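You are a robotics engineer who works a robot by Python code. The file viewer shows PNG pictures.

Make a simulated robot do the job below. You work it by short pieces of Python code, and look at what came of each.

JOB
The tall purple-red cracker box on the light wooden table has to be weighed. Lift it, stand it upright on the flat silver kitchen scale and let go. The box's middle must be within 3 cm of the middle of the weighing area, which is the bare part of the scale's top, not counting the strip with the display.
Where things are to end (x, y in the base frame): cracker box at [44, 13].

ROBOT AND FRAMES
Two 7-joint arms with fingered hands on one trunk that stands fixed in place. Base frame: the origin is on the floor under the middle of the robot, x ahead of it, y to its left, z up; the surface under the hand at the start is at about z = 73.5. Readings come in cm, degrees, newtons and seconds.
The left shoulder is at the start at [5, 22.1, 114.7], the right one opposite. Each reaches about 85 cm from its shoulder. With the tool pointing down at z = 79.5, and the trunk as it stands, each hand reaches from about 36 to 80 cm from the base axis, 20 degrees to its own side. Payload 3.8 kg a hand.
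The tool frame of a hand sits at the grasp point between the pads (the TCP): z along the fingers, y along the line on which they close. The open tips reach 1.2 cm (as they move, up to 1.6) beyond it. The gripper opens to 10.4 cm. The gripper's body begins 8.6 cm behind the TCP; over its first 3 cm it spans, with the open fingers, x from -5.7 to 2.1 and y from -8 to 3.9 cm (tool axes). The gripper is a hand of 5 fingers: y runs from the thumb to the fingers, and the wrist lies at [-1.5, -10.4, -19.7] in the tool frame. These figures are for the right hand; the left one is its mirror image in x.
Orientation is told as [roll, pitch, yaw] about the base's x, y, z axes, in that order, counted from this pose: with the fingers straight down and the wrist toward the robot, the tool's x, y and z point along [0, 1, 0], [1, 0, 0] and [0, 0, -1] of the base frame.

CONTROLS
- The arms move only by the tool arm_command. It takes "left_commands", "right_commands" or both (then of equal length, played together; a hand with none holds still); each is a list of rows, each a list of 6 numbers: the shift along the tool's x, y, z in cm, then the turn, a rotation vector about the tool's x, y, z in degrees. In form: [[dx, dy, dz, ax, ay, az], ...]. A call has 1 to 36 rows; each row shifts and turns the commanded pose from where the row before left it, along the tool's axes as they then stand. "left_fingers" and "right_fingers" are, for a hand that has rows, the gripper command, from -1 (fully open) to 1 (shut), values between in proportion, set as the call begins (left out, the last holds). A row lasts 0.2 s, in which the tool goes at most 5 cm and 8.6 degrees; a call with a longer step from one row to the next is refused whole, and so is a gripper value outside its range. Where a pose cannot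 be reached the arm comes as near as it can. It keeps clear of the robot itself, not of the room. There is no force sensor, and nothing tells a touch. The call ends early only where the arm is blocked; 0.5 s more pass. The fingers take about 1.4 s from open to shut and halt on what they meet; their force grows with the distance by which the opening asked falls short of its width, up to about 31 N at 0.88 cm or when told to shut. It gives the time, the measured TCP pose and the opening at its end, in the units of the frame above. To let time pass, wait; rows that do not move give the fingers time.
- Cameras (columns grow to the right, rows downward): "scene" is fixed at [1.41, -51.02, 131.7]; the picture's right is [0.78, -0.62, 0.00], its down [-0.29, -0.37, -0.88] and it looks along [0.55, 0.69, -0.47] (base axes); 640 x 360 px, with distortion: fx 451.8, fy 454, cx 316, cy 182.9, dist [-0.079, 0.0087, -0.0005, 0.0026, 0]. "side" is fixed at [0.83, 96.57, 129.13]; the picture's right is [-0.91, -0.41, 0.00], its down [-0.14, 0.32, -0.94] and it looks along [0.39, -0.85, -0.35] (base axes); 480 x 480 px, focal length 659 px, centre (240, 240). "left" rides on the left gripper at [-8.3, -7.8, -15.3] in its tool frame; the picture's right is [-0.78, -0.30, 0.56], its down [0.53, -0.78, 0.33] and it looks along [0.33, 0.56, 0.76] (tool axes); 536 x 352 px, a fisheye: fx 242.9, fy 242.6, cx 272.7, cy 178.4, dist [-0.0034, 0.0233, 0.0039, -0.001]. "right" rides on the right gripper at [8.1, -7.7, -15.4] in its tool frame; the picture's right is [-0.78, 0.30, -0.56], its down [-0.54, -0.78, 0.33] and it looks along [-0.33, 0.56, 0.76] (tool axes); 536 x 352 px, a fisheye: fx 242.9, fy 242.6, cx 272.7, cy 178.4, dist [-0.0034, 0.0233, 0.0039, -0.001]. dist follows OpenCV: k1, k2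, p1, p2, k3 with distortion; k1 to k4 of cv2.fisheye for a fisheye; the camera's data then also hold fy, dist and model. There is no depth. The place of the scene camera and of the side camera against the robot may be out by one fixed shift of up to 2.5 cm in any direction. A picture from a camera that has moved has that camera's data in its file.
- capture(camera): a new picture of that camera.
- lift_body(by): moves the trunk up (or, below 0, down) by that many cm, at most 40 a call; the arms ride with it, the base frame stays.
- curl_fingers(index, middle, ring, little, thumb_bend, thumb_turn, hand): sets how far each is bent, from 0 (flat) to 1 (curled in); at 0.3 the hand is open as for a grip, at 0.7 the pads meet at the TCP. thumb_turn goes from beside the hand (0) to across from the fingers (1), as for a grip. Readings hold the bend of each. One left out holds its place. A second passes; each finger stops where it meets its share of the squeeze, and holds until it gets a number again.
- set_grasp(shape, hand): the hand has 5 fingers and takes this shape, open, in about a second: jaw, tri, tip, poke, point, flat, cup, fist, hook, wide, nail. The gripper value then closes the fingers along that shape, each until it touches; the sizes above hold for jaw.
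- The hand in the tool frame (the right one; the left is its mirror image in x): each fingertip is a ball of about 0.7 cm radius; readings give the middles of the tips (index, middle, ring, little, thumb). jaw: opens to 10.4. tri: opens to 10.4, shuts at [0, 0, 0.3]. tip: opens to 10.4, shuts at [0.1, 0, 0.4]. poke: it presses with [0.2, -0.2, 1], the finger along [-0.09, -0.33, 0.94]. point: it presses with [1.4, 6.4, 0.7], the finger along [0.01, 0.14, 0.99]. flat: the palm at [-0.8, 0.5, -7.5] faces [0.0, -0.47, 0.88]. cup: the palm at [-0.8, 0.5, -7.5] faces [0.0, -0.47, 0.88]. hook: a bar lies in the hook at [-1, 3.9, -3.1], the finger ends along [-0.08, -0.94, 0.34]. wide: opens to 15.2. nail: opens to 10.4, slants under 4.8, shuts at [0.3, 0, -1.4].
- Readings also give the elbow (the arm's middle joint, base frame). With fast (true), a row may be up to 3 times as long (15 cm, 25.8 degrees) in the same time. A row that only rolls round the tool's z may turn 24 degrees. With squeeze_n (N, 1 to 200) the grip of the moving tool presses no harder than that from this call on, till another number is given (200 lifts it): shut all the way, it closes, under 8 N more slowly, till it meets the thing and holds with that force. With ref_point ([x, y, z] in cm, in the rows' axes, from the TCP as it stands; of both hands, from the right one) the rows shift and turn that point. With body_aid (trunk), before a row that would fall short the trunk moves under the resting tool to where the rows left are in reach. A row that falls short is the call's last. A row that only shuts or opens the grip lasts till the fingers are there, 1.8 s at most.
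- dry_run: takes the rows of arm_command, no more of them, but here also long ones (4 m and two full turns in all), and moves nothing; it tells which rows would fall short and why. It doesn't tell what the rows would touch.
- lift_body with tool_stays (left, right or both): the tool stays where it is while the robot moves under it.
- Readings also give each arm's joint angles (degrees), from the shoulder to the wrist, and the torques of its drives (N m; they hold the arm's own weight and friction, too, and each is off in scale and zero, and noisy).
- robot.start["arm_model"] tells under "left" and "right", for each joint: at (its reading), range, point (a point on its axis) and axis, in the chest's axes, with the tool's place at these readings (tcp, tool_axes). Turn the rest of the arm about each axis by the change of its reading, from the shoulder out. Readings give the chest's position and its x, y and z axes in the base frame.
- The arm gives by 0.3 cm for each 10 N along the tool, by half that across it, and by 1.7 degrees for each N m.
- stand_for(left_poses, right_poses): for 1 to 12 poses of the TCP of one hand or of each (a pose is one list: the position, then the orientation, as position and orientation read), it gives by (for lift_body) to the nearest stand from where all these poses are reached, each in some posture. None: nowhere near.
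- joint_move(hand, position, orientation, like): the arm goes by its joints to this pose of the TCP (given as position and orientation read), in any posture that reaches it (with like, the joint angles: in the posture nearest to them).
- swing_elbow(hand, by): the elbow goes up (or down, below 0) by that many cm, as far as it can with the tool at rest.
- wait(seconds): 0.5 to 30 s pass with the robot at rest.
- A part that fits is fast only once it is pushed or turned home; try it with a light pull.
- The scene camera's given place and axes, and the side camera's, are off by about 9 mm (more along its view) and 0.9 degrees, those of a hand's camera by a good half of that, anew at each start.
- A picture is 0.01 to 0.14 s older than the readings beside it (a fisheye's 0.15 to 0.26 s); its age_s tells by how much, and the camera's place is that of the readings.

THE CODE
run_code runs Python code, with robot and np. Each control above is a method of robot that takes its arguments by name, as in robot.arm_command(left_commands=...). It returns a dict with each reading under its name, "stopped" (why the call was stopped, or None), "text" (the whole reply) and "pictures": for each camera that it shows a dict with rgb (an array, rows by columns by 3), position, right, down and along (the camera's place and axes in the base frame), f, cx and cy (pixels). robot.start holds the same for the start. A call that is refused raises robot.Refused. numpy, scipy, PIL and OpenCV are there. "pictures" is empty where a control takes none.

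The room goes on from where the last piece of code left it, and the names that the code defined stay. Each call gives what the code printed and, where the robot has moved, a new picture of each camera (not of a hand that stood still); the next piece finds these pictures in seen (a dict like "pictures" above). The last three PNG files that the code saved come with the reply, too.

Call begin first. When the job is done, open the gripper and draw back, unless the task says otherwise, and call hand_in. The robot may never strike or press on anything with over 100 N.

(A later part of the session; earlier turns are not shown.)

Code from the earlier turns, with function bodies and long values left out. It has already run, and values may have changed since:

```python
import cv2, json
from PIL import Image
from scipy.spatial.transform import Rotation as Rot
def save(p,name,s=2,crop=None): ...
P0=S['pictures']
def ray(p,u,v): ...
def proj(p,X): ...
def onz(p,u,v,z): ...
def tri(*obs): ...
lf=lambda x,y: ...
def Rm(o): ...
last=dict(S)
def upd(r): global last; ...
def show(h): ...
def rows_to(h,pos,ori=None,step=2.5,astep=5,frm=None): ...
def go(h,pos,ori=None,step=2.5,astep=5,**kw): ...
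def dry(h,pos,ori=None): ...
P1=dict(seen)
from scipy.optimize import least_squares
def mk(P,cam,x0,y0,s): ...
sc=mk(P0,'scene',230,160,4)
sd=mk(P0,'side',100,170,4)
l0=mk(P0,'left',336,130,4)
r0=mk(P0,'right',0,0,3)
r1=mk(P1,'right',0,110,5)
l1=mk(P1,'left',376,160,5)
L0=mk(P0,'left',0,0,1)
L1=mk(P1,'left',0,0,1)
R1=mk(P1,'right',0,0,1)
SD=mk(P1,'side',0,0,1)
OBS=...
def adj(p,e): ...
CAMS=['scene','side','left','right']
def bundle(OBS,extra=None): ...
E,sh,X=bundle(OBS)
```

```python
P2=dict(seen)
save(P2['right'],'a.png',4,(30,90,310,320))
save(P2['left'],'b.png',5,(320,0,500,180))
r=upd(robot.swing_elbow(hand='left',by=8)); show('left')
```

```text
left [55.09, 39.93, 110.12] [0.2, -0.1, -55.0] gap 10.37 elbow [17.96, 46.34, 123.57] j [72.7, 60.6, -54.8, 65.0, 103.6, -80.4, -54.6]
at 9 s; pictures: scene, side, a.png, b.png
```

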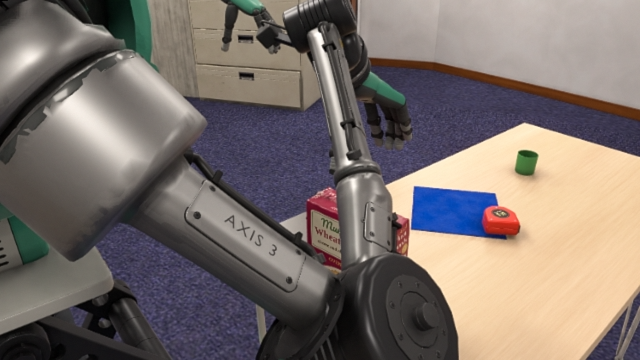

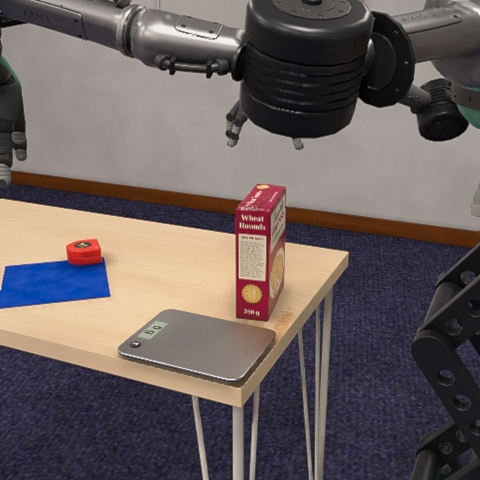

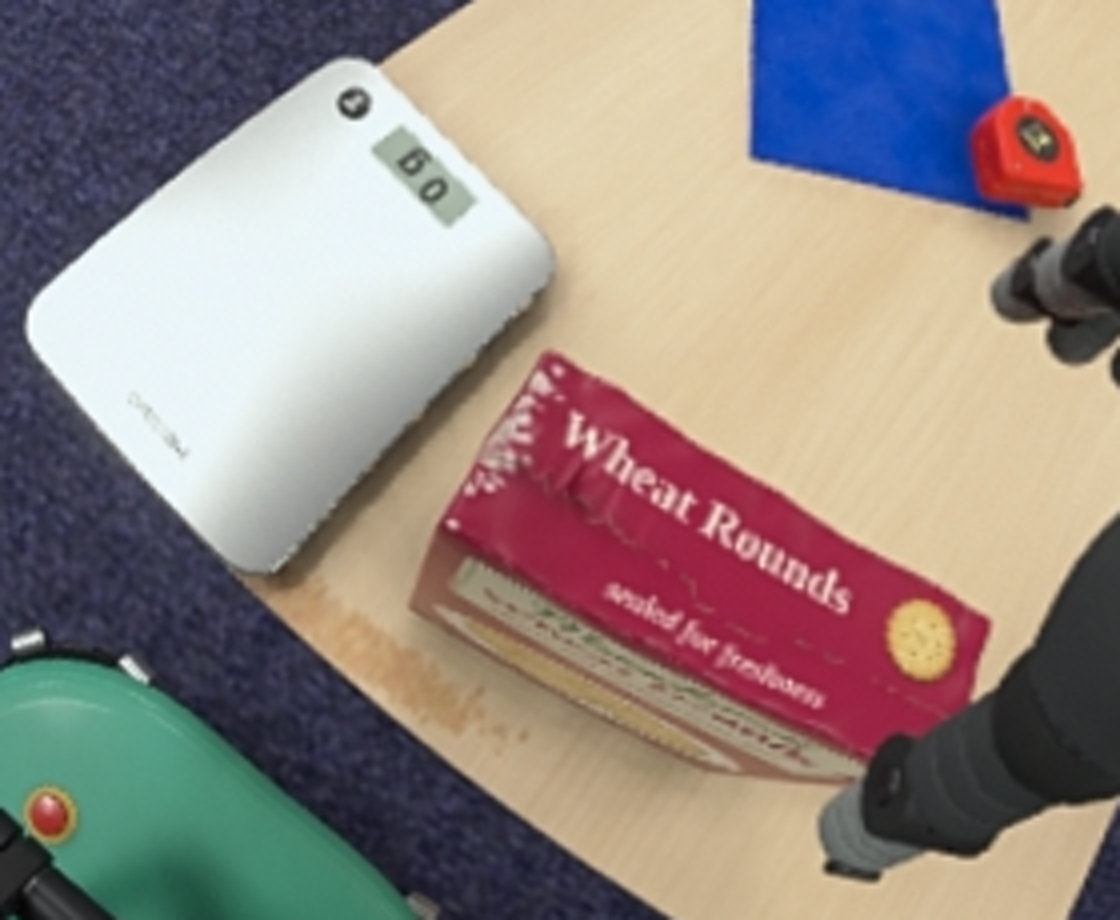

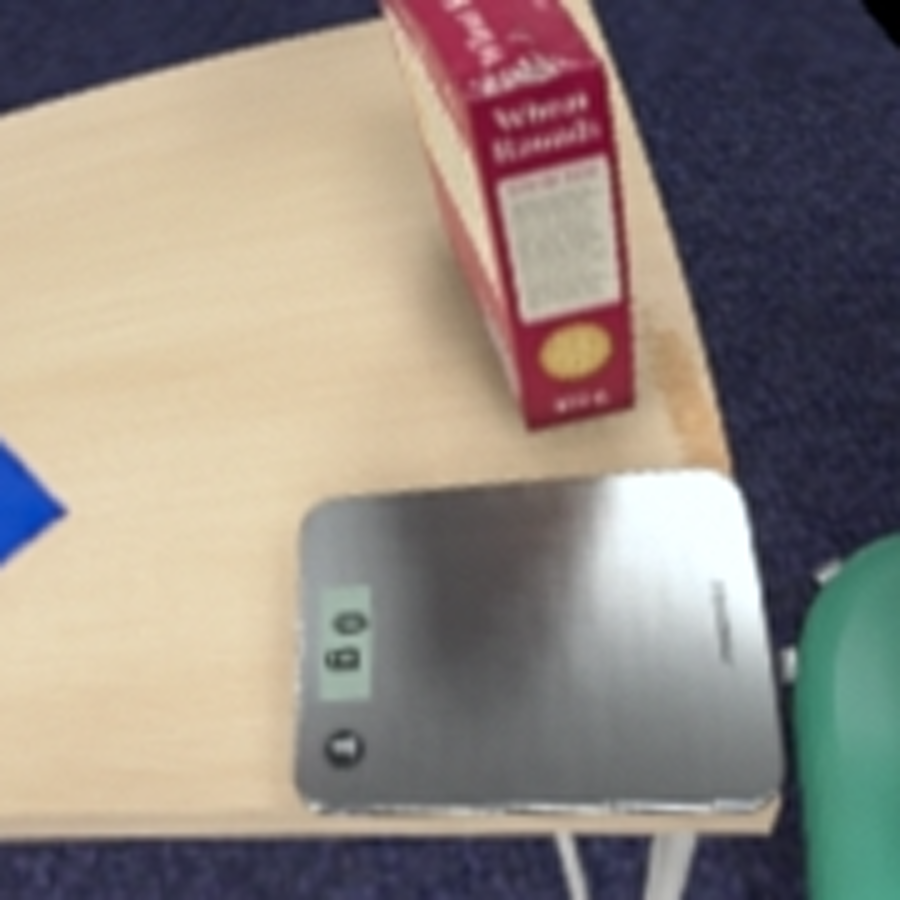

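```python
P3=dict(seen)
r2=mk(P2,'right',30,90,4); l2=mk(P2,'left',320,0,5); R2=mk(P2,'right',0,0,1); L2=mk(P2,'left',0,0,1)
add={'btn':[r2(353,103),l2(344,748)],'dNR':[r2(447,229),l2(369,584)],'dFR':[r2(476,201),l2(321,587)],'dFL':[r2(401,124),l2(319,701)],'dNL':[r2(371,149),l2(372,699)],
'tNL':[r2(441,528),l2(604,63)],'tFL':[r2(547,350),l2(467,98)],'tFR':[r2(991,620)],'cr':[r2(921,639)],'bFL':[l2(527,432)],'bNL':[l2(635,407),r2(411,610)],
'c1':[r2(750,156),l2(68,512)],'c2':[R2(219,68.5),L2(278.5,145.5)],'c3':[R2(279,89),L2(257.5,108)]}
for k in add: OBS[k]=OBS[k]+add[k]
E,sh,X=bundle(OBS); print(E,sh)
for n in X: print(n,X[n])
def C(P,c):
    q=adj(P[c],E[c])
    if c in('scene','side'): q['position']=q['position']+sh
    return q
def tips(h):
    return np.array(last[h+'_position'])+np.array(last[h+'_fingertips'])@Rm(last[h+'_orientation']).T
def mark(p,pts,s,crop,name):
    im=cv2.resize(np.asarray(p['rgb'])[crop[1]:crop[3],crop[0]:crop[2]],None,fx=s,fy=s,interpolation=cv2.INTER_CUBIC)
    for x in pts:
        u=(proj(p,x)-crop[:2]+.5)*s-.5; cv2.circle(im,(int(u[0]),int(u[1])),3,(0,255,0),-1)
    Image.fromarray(im).save(name)
mark(C(P3,'side'),list(tips('right'))+list(X.values()),5,np.array([200,100,330,230]),'a.png')
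mark(C(P2,'right'),list(tips('right'))+list(X.values()),4,np.array([130,120,370,320]),'b.png')
q=C(P2,'right')
zs=np.mean([X[k][2] for k in('dNR','dFR','dFL','dNL')]);print(zs)
for a in [(200,165),(100,255),(50,370),(200,535),(350,475),(500,320),(420,105),(520,215)]: print(a,onz(q,*r2(*a)[2:],zs))
q=C(P2,'left')
for a in [(400,490),(650,472),(750,530),(780,750),(700,803),(400,803),(298,750),(301,560)]: print(a,onz(q,*l2(*a)[2:],zs))
```

```text
dFR side [1.7  0.02]
dFR right [1.34 0.04]
bFL left [-1.2   0.14]
bNL left [ 1.18 -0.29]
bNR side [-1.05 -0.73]
c1 left [-1.34  0.68]
c3 left [-1.27 -0.05]
cost 45.22851673453427
{'scene': array([ 0.45,  0.09, -0.62, -0.25,  0.  ,  0.79]), 'side': array([ 0.01,  0.47, -0.44, -0.14, -0.05,  0.02]), 'left': array([-1.02,  0.87,  0.66,  0.05, -0.42, -0.32]), 'right': array([ 0.66,  0.14, -0.08,  0.03,  0.04, -0.26])} [-0.91 -0.62 -0.41]
btn [54.19 17.93 75.39]
dNR [53.08  9.33 75.3 ]
dFR [55.46  9.33 75.29]
dFL [55.47 15.4  75.15]
dNL [53.01 15.37 75.2 ]
tNL [38.84 -1.5  94.29]
tFL [44.52 -0.41 94.3 ]
tNR [ 41.76 -17.14  94.17]
tFR [ 47.4  -16.02  94.34]
cr [ 45.21 -14.05  94.54]
bFL [44.57 -0.51 73.56]
bNL [38.78 -1.56 73.57]
bNR [ 41.89 -17.01  73.27]
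c1 [70.62  1.35 73.59]
c2 [86.64 14.23 73.74]
c3 [100.16  -1.97  73.49]
75.23327218113492
(200, 165) [46.09 20.46 75.23]
(100, 255) [39.62 20.15 75.23]
(50, 370) [34.53 17.56 75.23]
(200, 535) [34.57  7.35 75.23]
(350, 475) [41.19  4.23 75.23]
(500, 320) [51.63  4.23 75.23]
(420, 105) [56.86 15.63 75.23]
(520, 215) [56.46  7.45 75.23]
(400, 490) [51.35  3.84 75.23]
(650, 472) [38.79  3.88 75.23]
(750, 530) [34.47  7.45 75.23]
(780, 750) [34.61 18.39 75.23]
(700, 803) [38.34 20.75 75.23]
(400, 803) [51.57 20.63 75.23]
(298, 750) [56.38 17.94 75.23]
(301, 560) [56.51  7.56 75.23]
at 9 s; pictures: a.png, b.png
```

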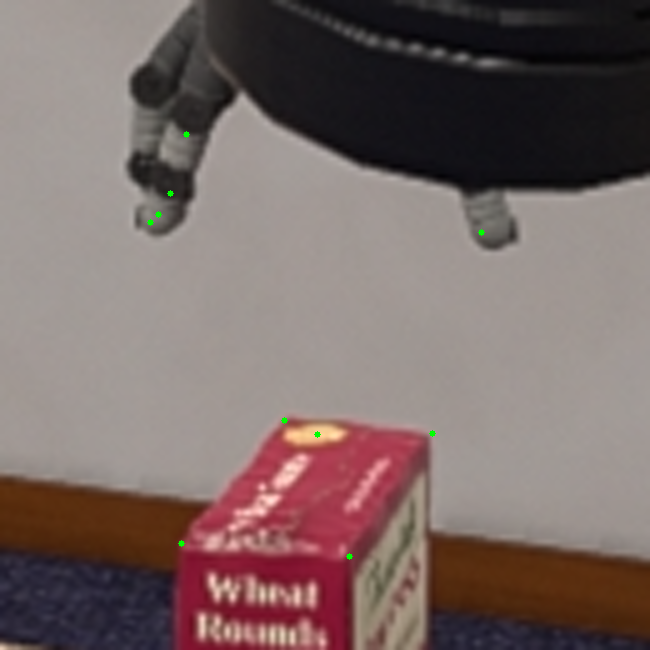

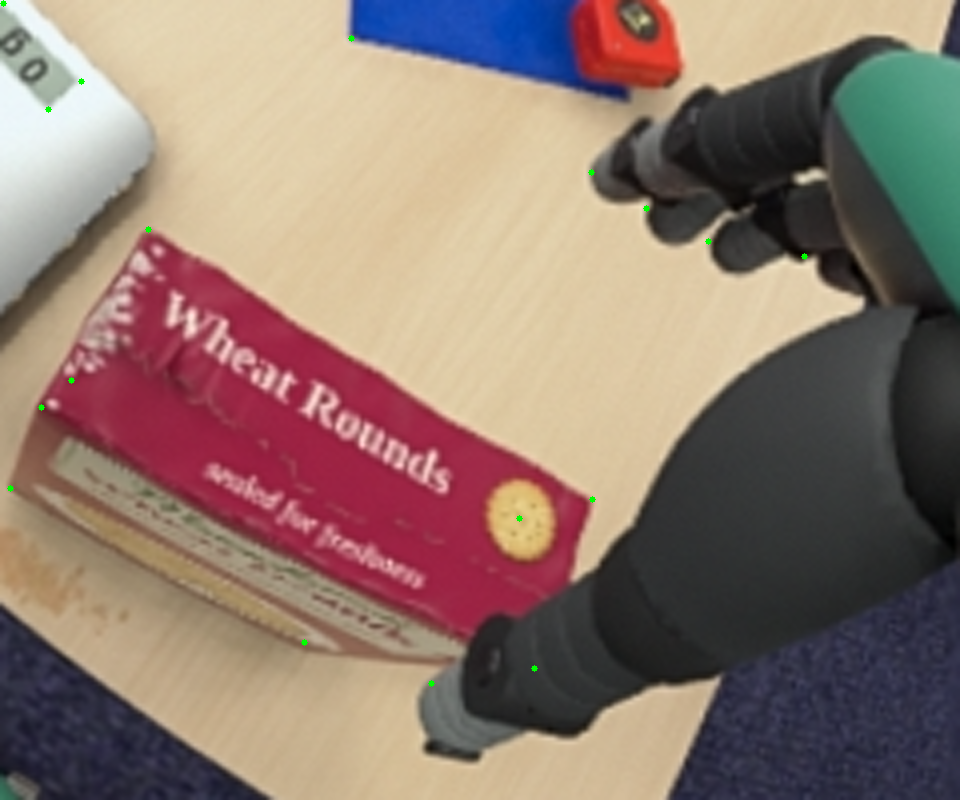

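```python
go('right',[43.4,-8.2,96.5],[0,0,10.6],step=1.2)
p=robot.capture(camera='side')['pictures']; save(p['side'],'a.png',5,(200,120,330,250))
```

```text
right [43.25, -8.29, 96.47] [-0.1, -0.1, 10.6] gap 10.36 elbow [14.89, -36.64, 105.52] j [26.9, 33.4, -42.6, 123.0, 19.1, -86.0, 41.9]
at 11 s; pictures: scene, right, side, a.png
```

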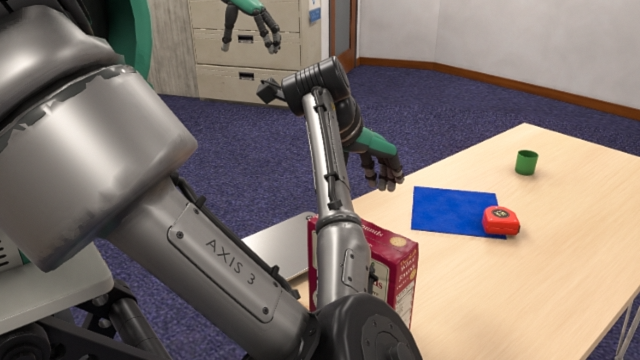

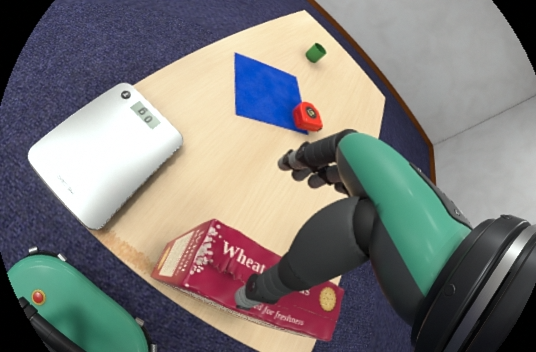

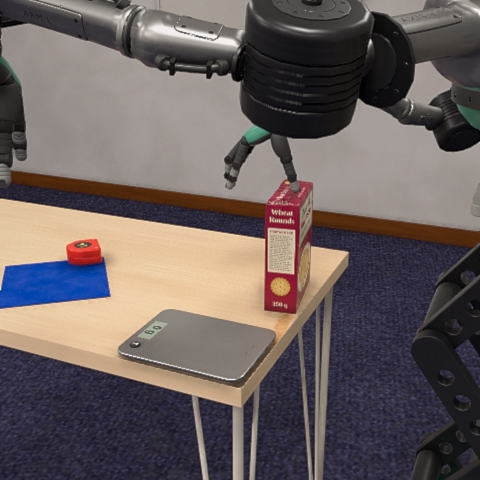

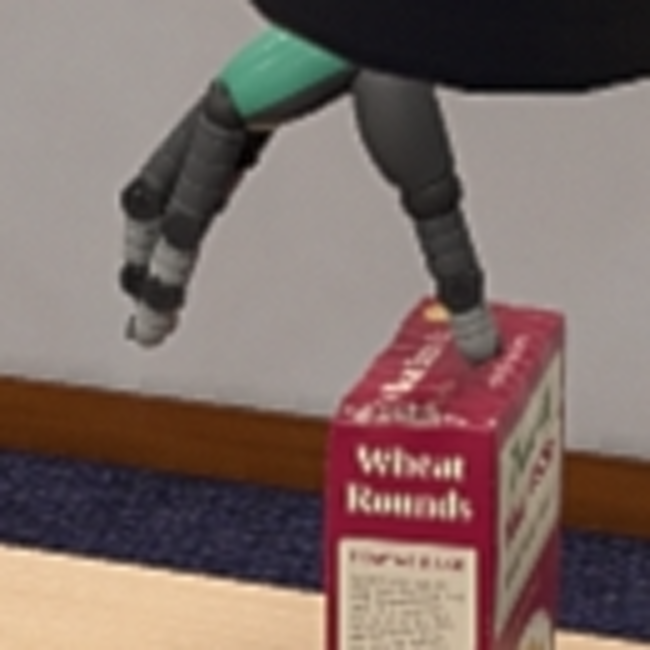

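```python
P4=dict(seen)
print(tips('right'),last['right_joint torques'],last['right_bend'])
save(P4['right'],'a.png',4,(130,190,370,352))
save(P4['side'],'b.png',5,(220,160,360,330))
save(P4['scene'],'c.png',5,(280,180,440,350))
```

```text
[[ 48.82  -6.66  96.12]
 [ 49.28  -8.28  96.07]
 [ 49.54  -9.91  96.5 ]
 [ 49.62 -11.41  98.36]
 [ 37.45  -9.43  96.25]] [9.96, 1.94, 5.0, 4.64, -0.51, 0.82, 0.13] [0.3, 0.3, 0.3, 0.3, 0.3, 0.97]
at 11 s; pictures: a.png, b.png, c.png
```

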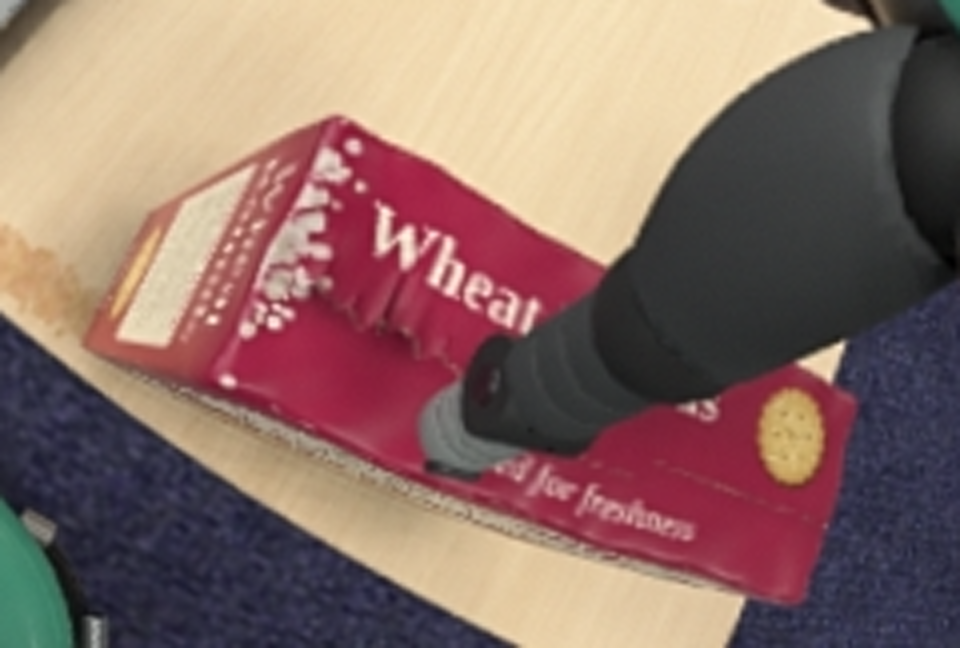

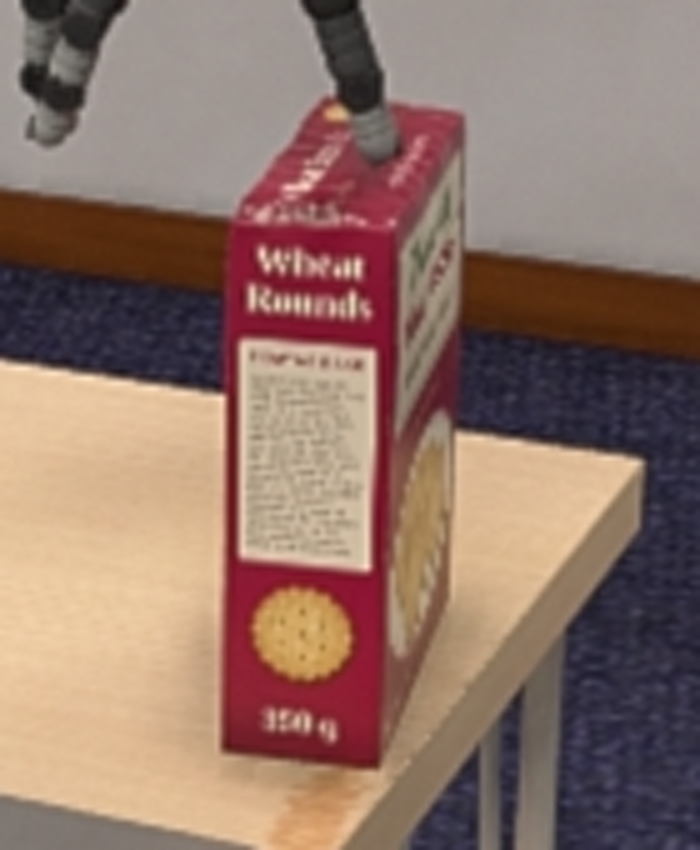

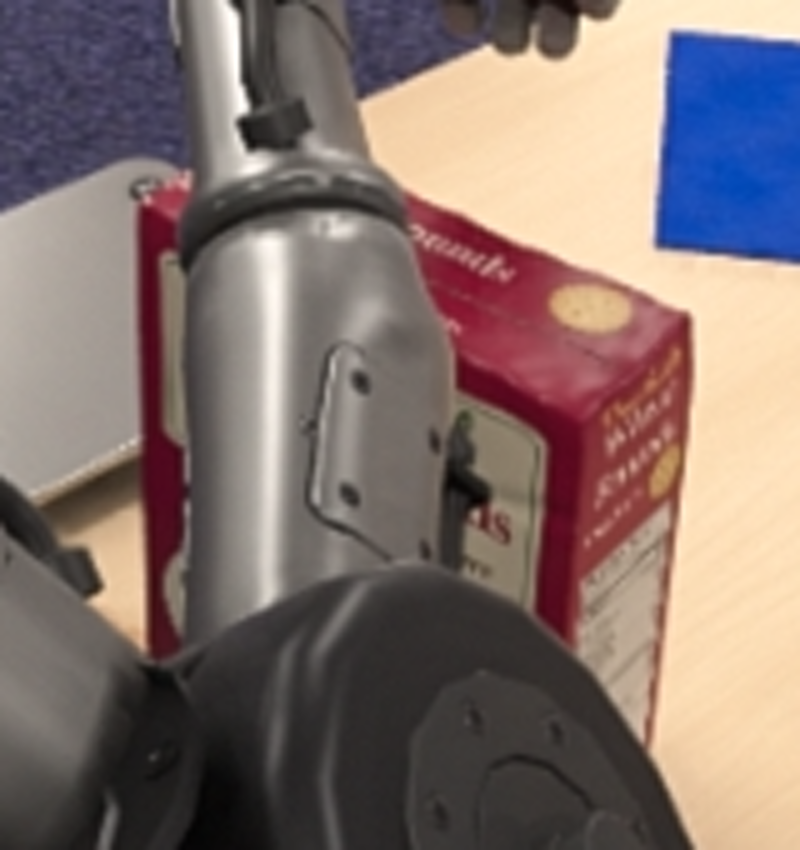

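```python
r4=mk(P4,'right',130,190,4); s4=mk(P4,'side',220,160,5); c4=mk(P4,'scene',280,180,5)
O2={'2tNL':[r4(215,385),s4(399,228),c4(138,203)],'2tFL':[r4(338,115),s4(233,217)],'2tNR':[r4(803,603),s4(466,114),c4(585,420)],'2tFR':[r4(857,397),s4(328,96),c4(691,313)],
'2cr':[r4(791,438),c4(590,308)],'2bNL':[r4(83,345),s4(380,768)],'2bFL':[r4(148,214),s4(221,752)]}
# fingertips as known points
t=tips('right'); print(t)
OB={**OBS,**O2,'thumb':[r4(452,432),s4(378,143)],'index':[mk(P4,'right',130,120,4)(618,173),s4(55,125)]}
E,sh,X=bundle(OB,extra=lambda X:list((X['thumb']-t[4])/.1)+list((X['index']-t[0])/.1)); print(E,sh)
for n in X: print(n,X[n])
for pre in('','2'):
    c=np.mean([X[pre+k] for k in('tNL','tFL','tNR','tFR')],0); d=X[pre+'tNL']+X[pre+'tFL']-X[pre+'tNR']-X[pre+'tFR']
    print(c,np.degrees(np.arctan2(-d[0],d[1])))
go('right',[43.3,-8.3,100],[0,0,10.6],step=1.2)
upd(robot.wait(seconds=2));
```

```text
[[ 48.82  -6.66  96.12]
 [ 49.28  -8.28  96.07]
 [ 49.54  -9.91  96.5 ]
 [ 49.62 -11.41  98.36]
 [ 37.45  -9.43  96.25]]
dFR side [1.93 0.13]
dFR right [ 1.83 -0.14]
tNL right [ 0.96 -1.56]
tFL right [ 1.6  -1.37]
tFR right [ 1.5  -1.12]
cr side [ 1.59 -0.01]
cr right [ 0.64 -1.21]
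bFL left [-1.29  0.14]
bNL side [1.03 1.13]
c1 left [-1.38  0.63]
c3 left [ 0.41 -1.21]
c3 left [-1.36  0.02]
2tNL side [-1.85  0.36]
2tNL scene [ 1.21 -0.59]
2tFL side [-1.63 -0.23]
2tFR right [-0.24  1.21]
2tFR side [-1.5   0.18]
2bNL side [-1.48 -0.02]
cost 83.76681480661111
{'scene': array([ 0.29, -0.23, -0.36, -0.56, -0.03,  0.67]), 'side': array([ 0.15,  0.94, -0.08,  0.02, -0.08, -0.12]), 'left': array([-0.87,  0.91,  0.9 ,  0.05, -0.45, -0.25]), 'right': array([ 0.19,  0.29,  0.06,  0.04,  0.26, -0.02])} [-0.64 -0.57 -0.48]
btn [54.23 17.97 75.2 ]
dNR [53.11  9.38 75.11]
dFR [55.49  9.37 75.09]
dFL [55.51 15.43 74.95]
dNL [53.05 15.42 75.01]
tNL [38.85 -1.3  94.11]
tFL [44.53 -0.28 94.1 ]
tNR [ 41.75 -16.9   94.12]
tFR [ 47.3  -15.81  94.23]
cr [ 45.13 -13.84  94.39]
bFL [44.62 -0.34 73.49]
bNL [38.83 -1.41 73.43]
bNR [ 42.01 -16.87  73.2 ]
c1 [70.61  1.41 73.4 ]
c2 [86.65 14.23 73.5 ]
c3 [100.22  -2.    73.22]
2tNL [35.69 -6.01 94.14]
2tFL [41.37 -4.96 94.2 ]
2tNR [ 38.28 -21.65  94.06]
2tFR [ 43.8  -20.53  94.38]
2cr [ 41.78 -18.63  94.41]
2bNL [35.61 -5.87 73.72]
2bFL [41.27 -4.85 73.67]
thumb [37.24 -9.44 96.2 ]
index [48.86 -6.67 96.2 ]
[43.11 -8.58 94.14] 10.320634847895578
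[ 39.78 -13.29  94.19] 9.142362861923324
right [43.42, -8.34, 100.02] [-0.1, -0.1, 10.6] gap 10.36 elbow [16.07, -36.24, 105.9] j [30.3, 32.3, -40.4, 125.3, 22.2, -91.7, 41.3]
at 14 s; pictures: scene, right, side
```

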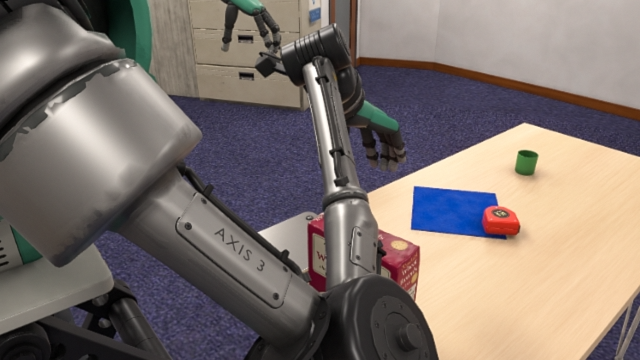

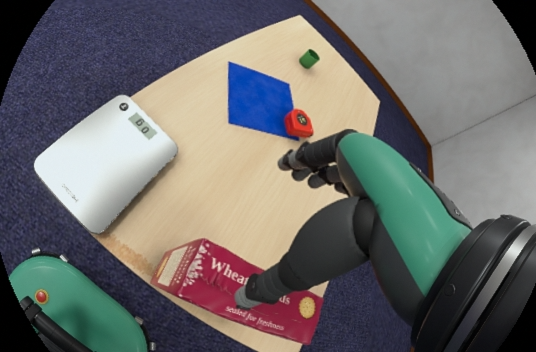

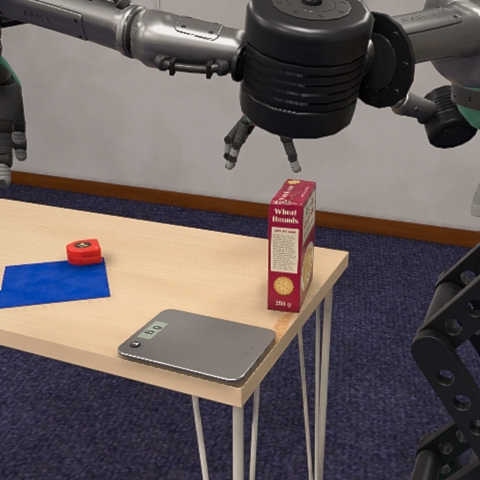

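```python
P5=dict(seen)
upd(robot.wait(seconds=3))
P6={c:robot.capture(camera=c)['pictures'][c] for c in('side','right','scene','left')}
def shift(a,b,crop):
    A=cv2.cvtColor(np.asarray(a['rgb']),cv2.COLOR_RGB2GRAY).astype(np.float32)[crop[1]:crop[3],crop[0]:crop[2]]
    B=cv2.cvtColor(np.asarray(b['rgb']),cv2.COLOR_RGB2GRAY).astype(np.float32)[crop[1]:crop[3],crop[0]:crop[2]]
    return cv2.phaseCorrelate(A,B,cv2.createHanningWindow(A.shape[::-1],cv2.CV_32F))
print(shift(P4['side'],P5['side'],(255,200,325,316)),shift(P5['side'],P6['side'],(255,200,325,316)),shift(P5['right'],P6['right'],(150,230,230,310)))
save(P6['right'],'a.png',4,(130,190,370,352))
save(P6['side'],'b.png',5,(220,160,360,330))
save(P6['scene'],'c.png',5,(280,180,440,350))
```

```text
((3.1429057574355497, -0.6193853480625222), 0.9735152624271534) ((-0.01116792088914309, -0.026157255835350668), 1.0027810958248597) ((-0.004030863299739451, 0.006376575526161332), 0.977221976518631)
at 17 s; pictures: scene, side, a.png, b.png, c.png
```

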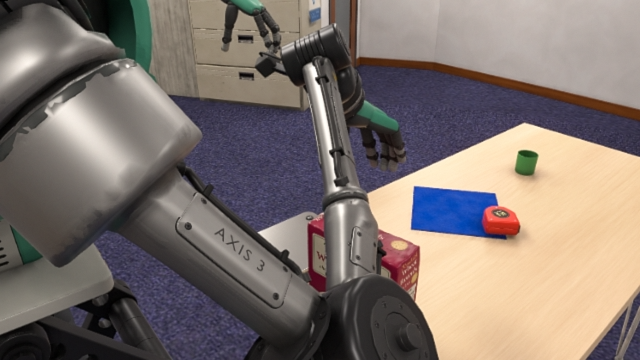

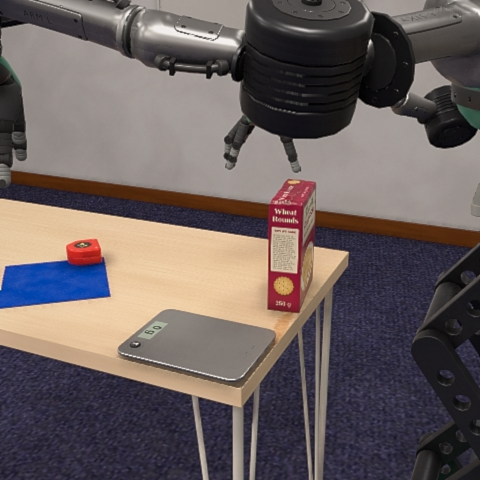

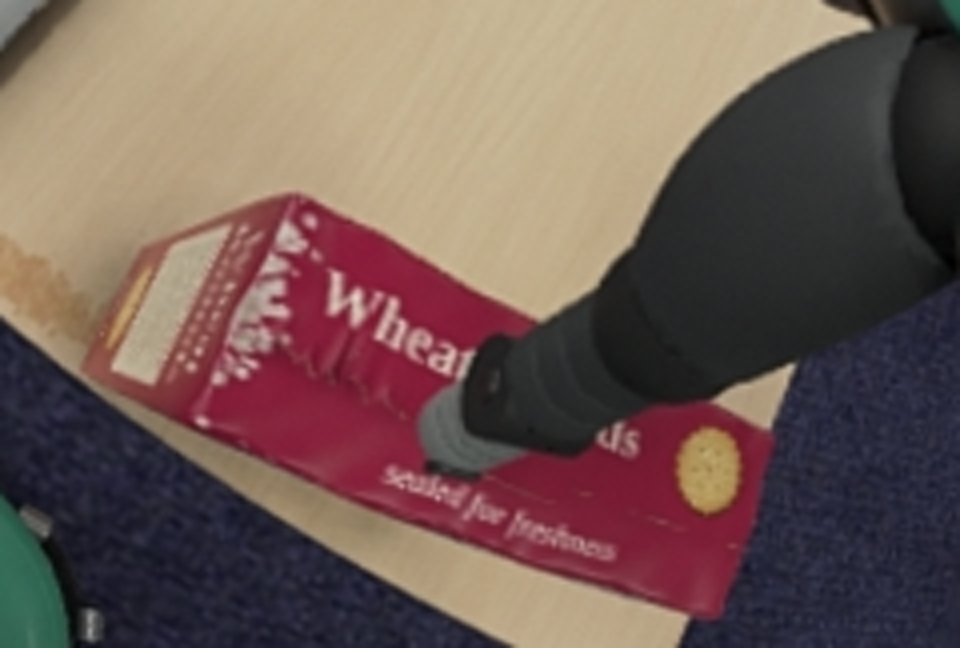

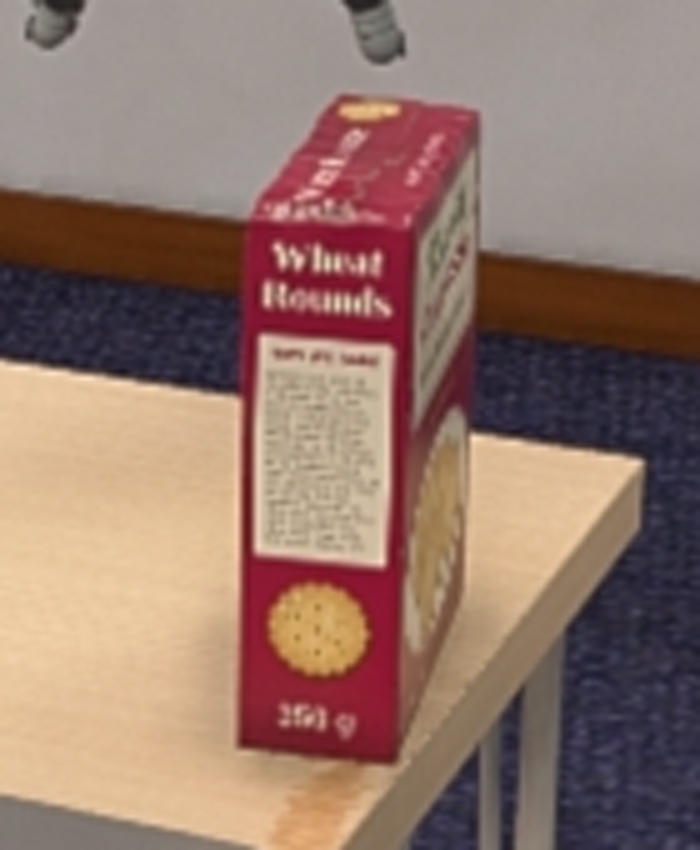

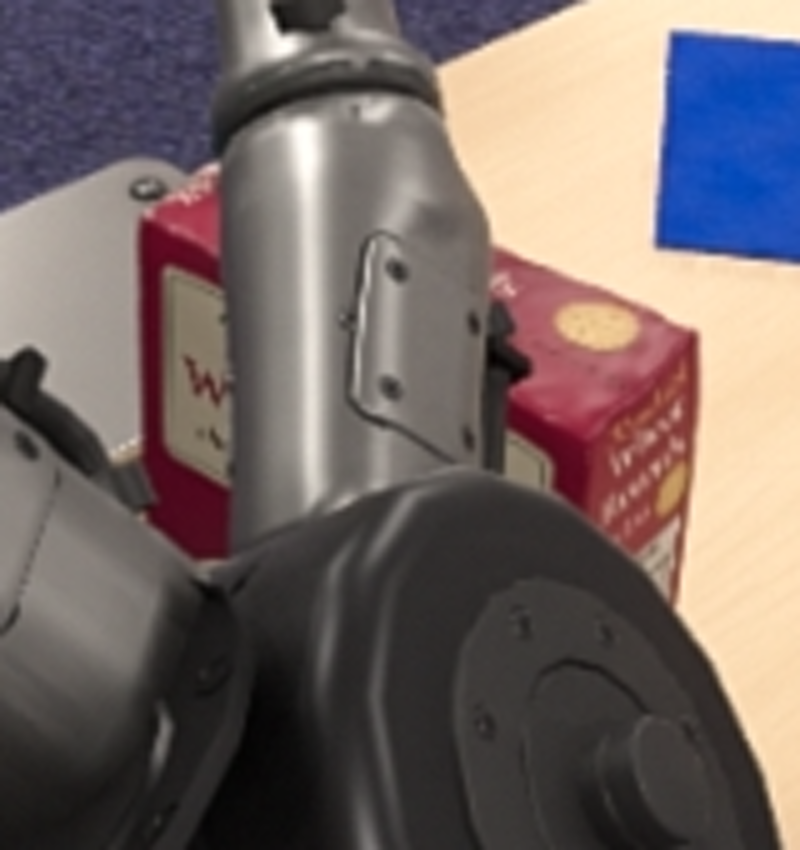

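```python
r4=mk(P6,'right',130,190,4); s4=mk(P6,'side',220,160,5); c4=mk(P6,'scene',280,180,5)
O2={'2tNL':[r4(191,421),s4(415,225),c4(139,217)],'2tFL':[r4(296,192),s4(248,214)],'2tNR':[r4(720,618),s4(480,111),c4(587,442)],'2tFR':[r4(775,435),s4(339,94),c4(698,330)],
'2cr':[r4(709,471),c4(598,326),s4(369,109)],'2bNL':[r4(81,371),s4(397,764)],'2bFL':[r4(141,246),s4(237,747)]}
t=tips('right')
OB={**OBS,**O2,'thumb':[r4(452,432),s4(380,43)],'index':[mk(P6,'right',130,120,4)(618,173),s4(53,28)]}
E,sh,X=bundle(OB,extra=lambda X:list((X['thumb']-t[4])/.1)+list((X['index']-t[0])/.1)); print(E,sh)
for n in X: print(n,X[n])
for pre in('','2'):
    c=np.mean([X[pre+k] for k in('tNL','tFL','tNR','tFR')],0); d=X[pre+'tNL']+X[pre+'tFL']-X[pre+'tNR']-X[pre+'tFR']
    print(c,np.degrees(np.arctan2(-d[0],d[1])))
def dryp(h,poses):
    rows=[];frm=None
    for p,o in poses:
        rows+=rows_to(h,p,o,4,8,frm); frm=(p,o)
    print(robot.dry_run(**{h+'_commands':rows})['text'])
dryp('right',[([39.3,-13.6,100],[0,0,9.5]),([39.3,-13.6,90.6],[0,0,9.5]),([39.3,-13.6,97],[0,0,9.5]),([43.7,12.9,97],[0,0,9.5]),([43.7,12.9,92.3],[0,0,9.5]),([43.7,12.9,102],[0,0,9.5])])
```

```text
dFR side [1.8  0.06]
dFR right [1.78 0.06]
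tFL right [ 1.5  -0.62]
tFR right [ 2.06 -0.38]
cr right [ 1.14 -0.5 ]
bNL side [0.5  1.17]
bNR side [-1.5  -0.85]
c1 left [-1.28  0.71]
c3 left [-1.33 -0.04]
2tNL scene [ 1.44 -0.11]
index side [-1.25 -0.35]
cost 68.22156500345527
{'scene': array([ 0.71, -0.06, -0.69, -0.63, -0.3 ,  0.58]), 'side': array([ 0.02,  1.08, -0.47,  0.04,  0.09, -0.25]), 'left': array([-0.9 ,  0.94,  1.07, -0.02, -0.34, -0.34]), 'right': array([ 0.26,  0.18,  0.34,  0.03,  0.06, -0.21])} [-0.49 -0.44 -0.42]
btn [54.25 17.99 75.  ]
dNR [53.14  9.38 74.94]
dFR [55.53  9.38 74.92]
dFL [55.54 15.45 74.77]
dNL [53.08 15.43 74.82]
tNL [38.93 -1.37 94.  ]
tFL [44.63 -0.34 93.98]
tNR [ 41.93 -17.    94.  ]
tFR [ 47.47 -15.88  94.14]
cr [ 45.31 -13.92  94.27]
bFL [44.63 -0.42 73.29]
bNL [38.87 -1.48 73.24]
bNR [ 42.06 -17.05  73.06]
c1 [70.64  1.43 73.23]
c2 [86.62 14.3  73.33]
c3 [100.15  -1.87  73.06]
2tNL [35.22 -6.96 94.07]
2tFL [40.92 -5.97 94.01]
2tNR [ 37.77 -22.56  94.03]
2tFR [ 43.33 -21.45  94.35]
2cr [ 41.29 -19.61  94.41]
2bNL [35.   -6.93 73.41]
2bFL [40.84 -5.82 73.38]
thumb [37.42 -9.52 99.74]
index [49.03 -6.72 99.7 ]
[43.24 -8.65 94.03] 10.60575351880791
[ 39.31 -14.23  94.12] 9.080107036354663
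every row is in reach
right fingertips at the last pose, as now bent (base frame): [[49.3, 14.5, 101.8], [49.7, 12.8, 101.7], [50.0, 11.1, 102.1], [50.0, 9.6, 104.0], [37.9, 12.0, 102.0]]
at 17 s; pictures: scene, side
```

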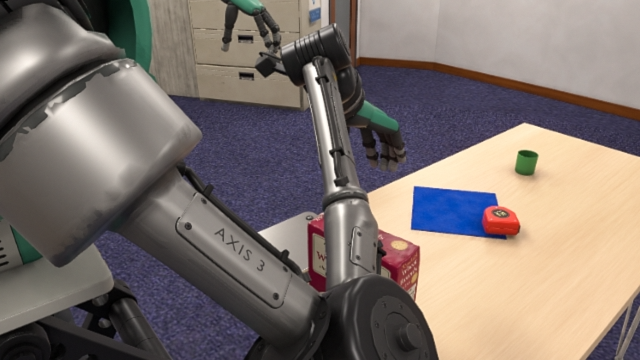

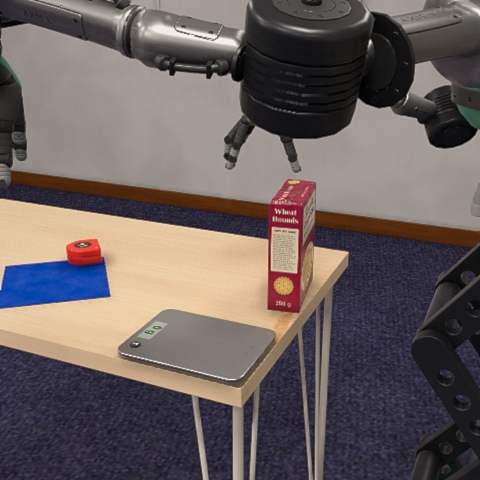

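```python
go('right',[39.25,-13.9,100],[0,0,9.4],step=1.5)
go('right',[39.25,-13.9,96.3],[0,0,9.4],step=1.2)
upd(robot.wait(seconds=1))
p=robot.capture(camera='side')['pictures']; save(p['side'],'a.png',5,(230,120,360,250))
print(shift(P6['side'],p['side'],(255,200,325,316)))
```

```text
right [39.17, -13.79, 100.06] [0.3, 0.1, 9.7] gap 10.36 elbow [10.84, -41.67, 107.22] j [19.1, 44.9, -31.2, 136.5, 27.3, -88.4, 42.5]
right [39.32, -14.01, 96.13] [0.1, -0.2, 9.2] gap 10.36 elbow [9.54, -41.76, 107.27] j [15.6, 46.3, -34.1, 134.0, 22.7, -82.2, 43.9]
((-0.008823939243441714, 0.027683460825201678), 0.9941633249874469)
at 21 s; pictures: scene, right, side, a.png
```

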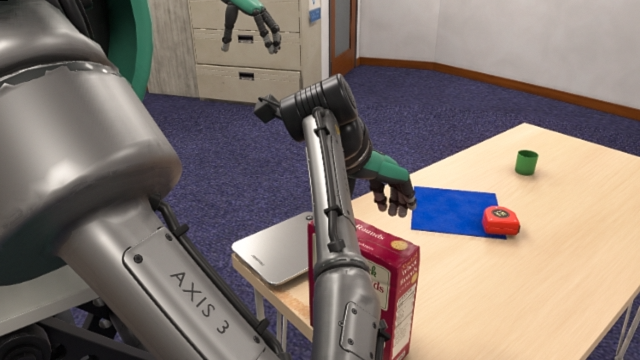

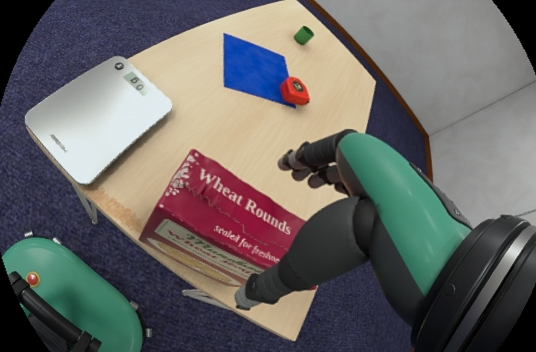

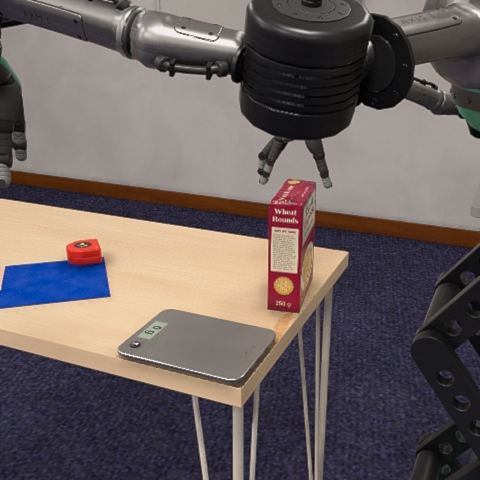

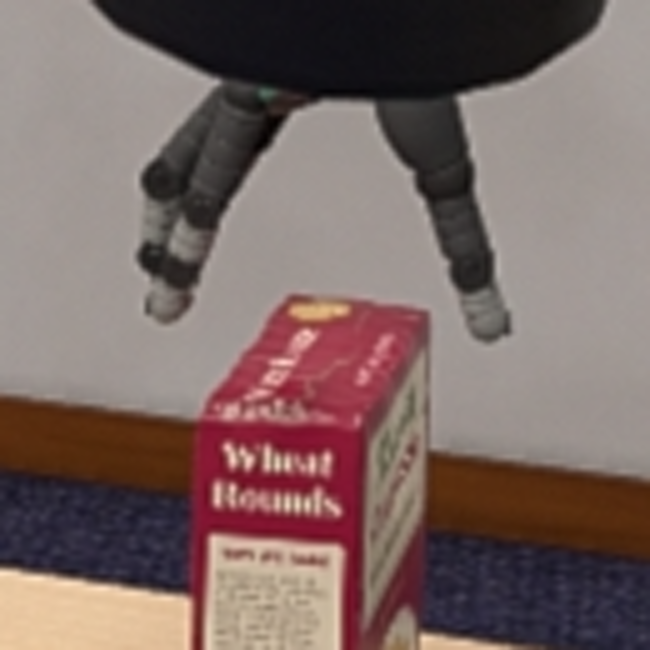

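```python
go('right',[39.35,-13.9,91.1],[0,0,9.4],step=1.0)
p=robot.capture(camera='side')['pictures']; save(p['side'],'a.png',5,(230,130,360,260))
print(shift(P6['side'],p['side'],(255,220,325,316)))
```

```text
right [39.44, -13.84, 91.14] [-0.3, 0.1, 9.2] gap 10.36 elbow [8.2, -41.41, 106.38] j [12.0, 45.2, -37.4, 128.8, 17.0, -75.4, 44.1]
((0.0067674303149587445, -0.0061954642095756185), 1.0006661431656942)
at 22 s; pictures: scene, right, side, a.png
```

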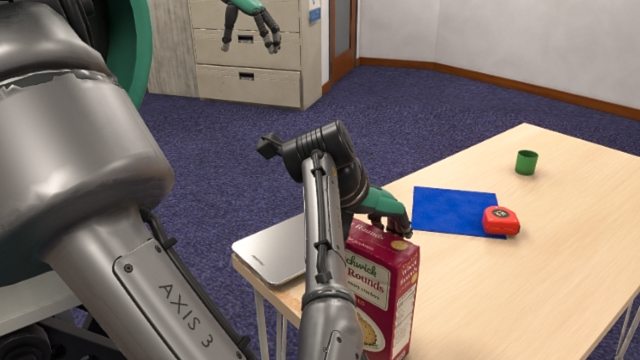

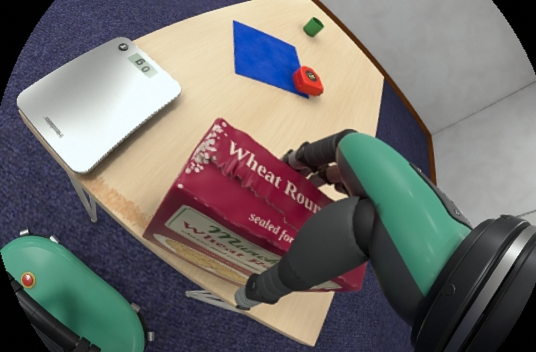

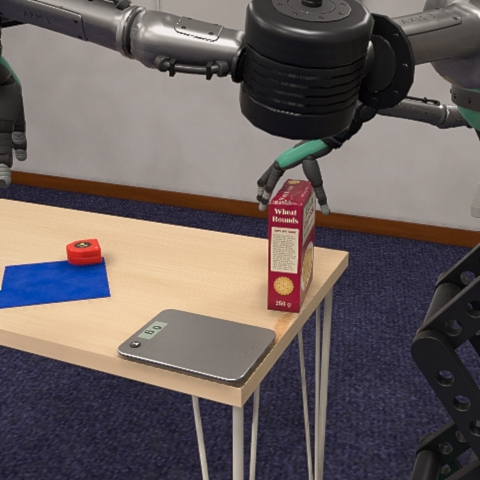

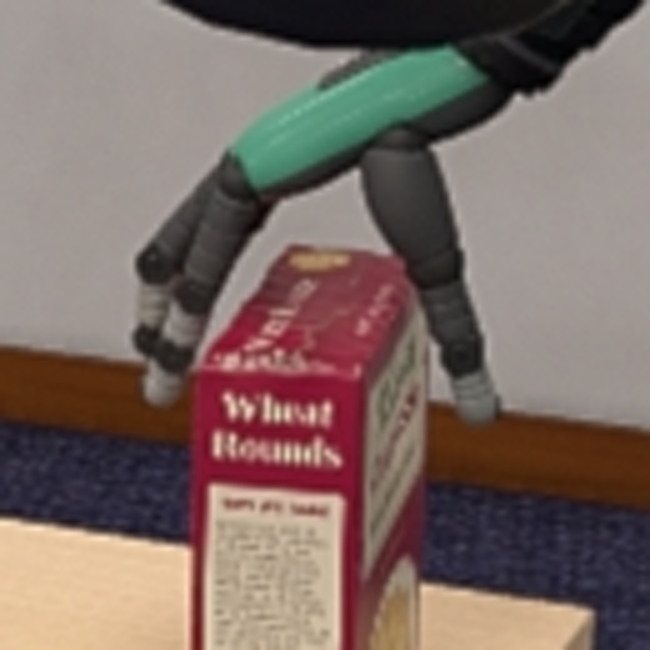

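```python
Z=[[0,0,0,0,0,0]]
upd(robot.arm_command(right_commands=Z*4,right_fingers=-0.4,squeeze_n=16)); show('right')
upd(robot.arm_command(right_commands=Z*6,right_fingers=1,squeeze_n=16)); show('right')
print(last['right_fingertips'],last['right_bend'])
p=robot.capture(camera='side')['pictures']; save(p['side'],'a.png',5,(230,130,360,320))
print(shift(P6['side'],p['side'],(255,220,325,316)))
```

```text
right [39.42, -13.82, 91.09] [-0.5, 0.2, 9.2] gap 7.35 elbow [8.2, -41.41, 106.38] j [11.9, 45.2, -37.5, 128.8, 16.9, -75.4, 44.1]
right [39.41, -13.88, 91.06] [-0.3, 0.1, 9.4] gap 5.23 elbow [8.2, -41.41, 106.38] j [11.9, 45.2, -37.5, 128.8, 17.0, -75.3, 44.0]
[[0.58, 3.23, 0.44], [-1.15, 3.32, 0.44], [-2.8, 3.39, -0.03], [-4.19, 3.89, -1.26], [-0.04, -3.72, 0.27]] [0.51, 0.5, 0.51, 0.47, 0.48, 1.0]
((0.6555509706320777, -0.27779303236550845), 0.9945661759486905)
at 26 s; pictures: scene, right, side, a.png
```

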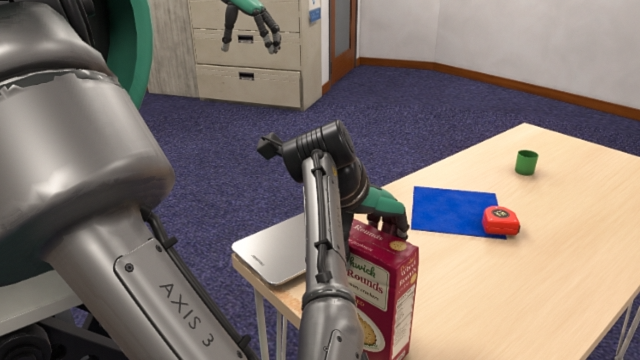

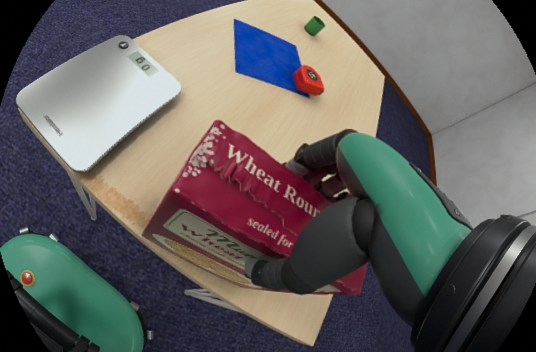

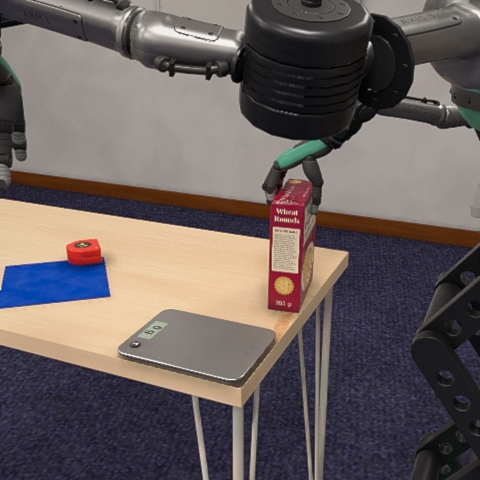

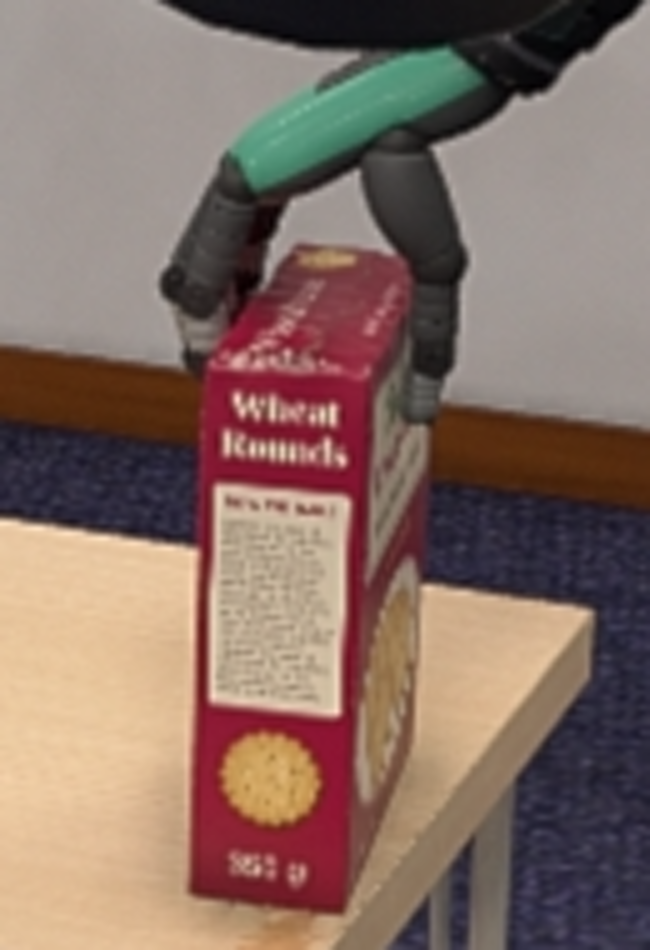

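```python
P7=dict(seen); grasp=(np.array(last['right_position']),list(last['right_orientation']))
go('right',[39.5,-13.88,93.1],[0,0,9.4],step=0.5)
print(last['right_fingertips'],last['right_bend'])
p=robot.capture(camera='side')['pictures']; save(p['side'],'a.png',5,(230,130,360,320))
```

```text
right [39.52, -13.86, 93.38] [0.0, 0.0, 9.3] gap 5.22 elbow [8.54, -41.61, 106.58] j [13.3, 45.6, -35.9, 130.9, 19.4, -78.0, 43.7]
[[0.57, 3.22, 0.4], [-1.09, 3.21, 0.42], [-2.8, 3.39, -0.03], [-4.19, 3.89, -1.26], [-0.04, -3.72, 0.27]] [0.51, 0.5, 0.51, 0.47, 0.48, 1.0]
at 27 s; pictures: scene, right, side, a.png
```

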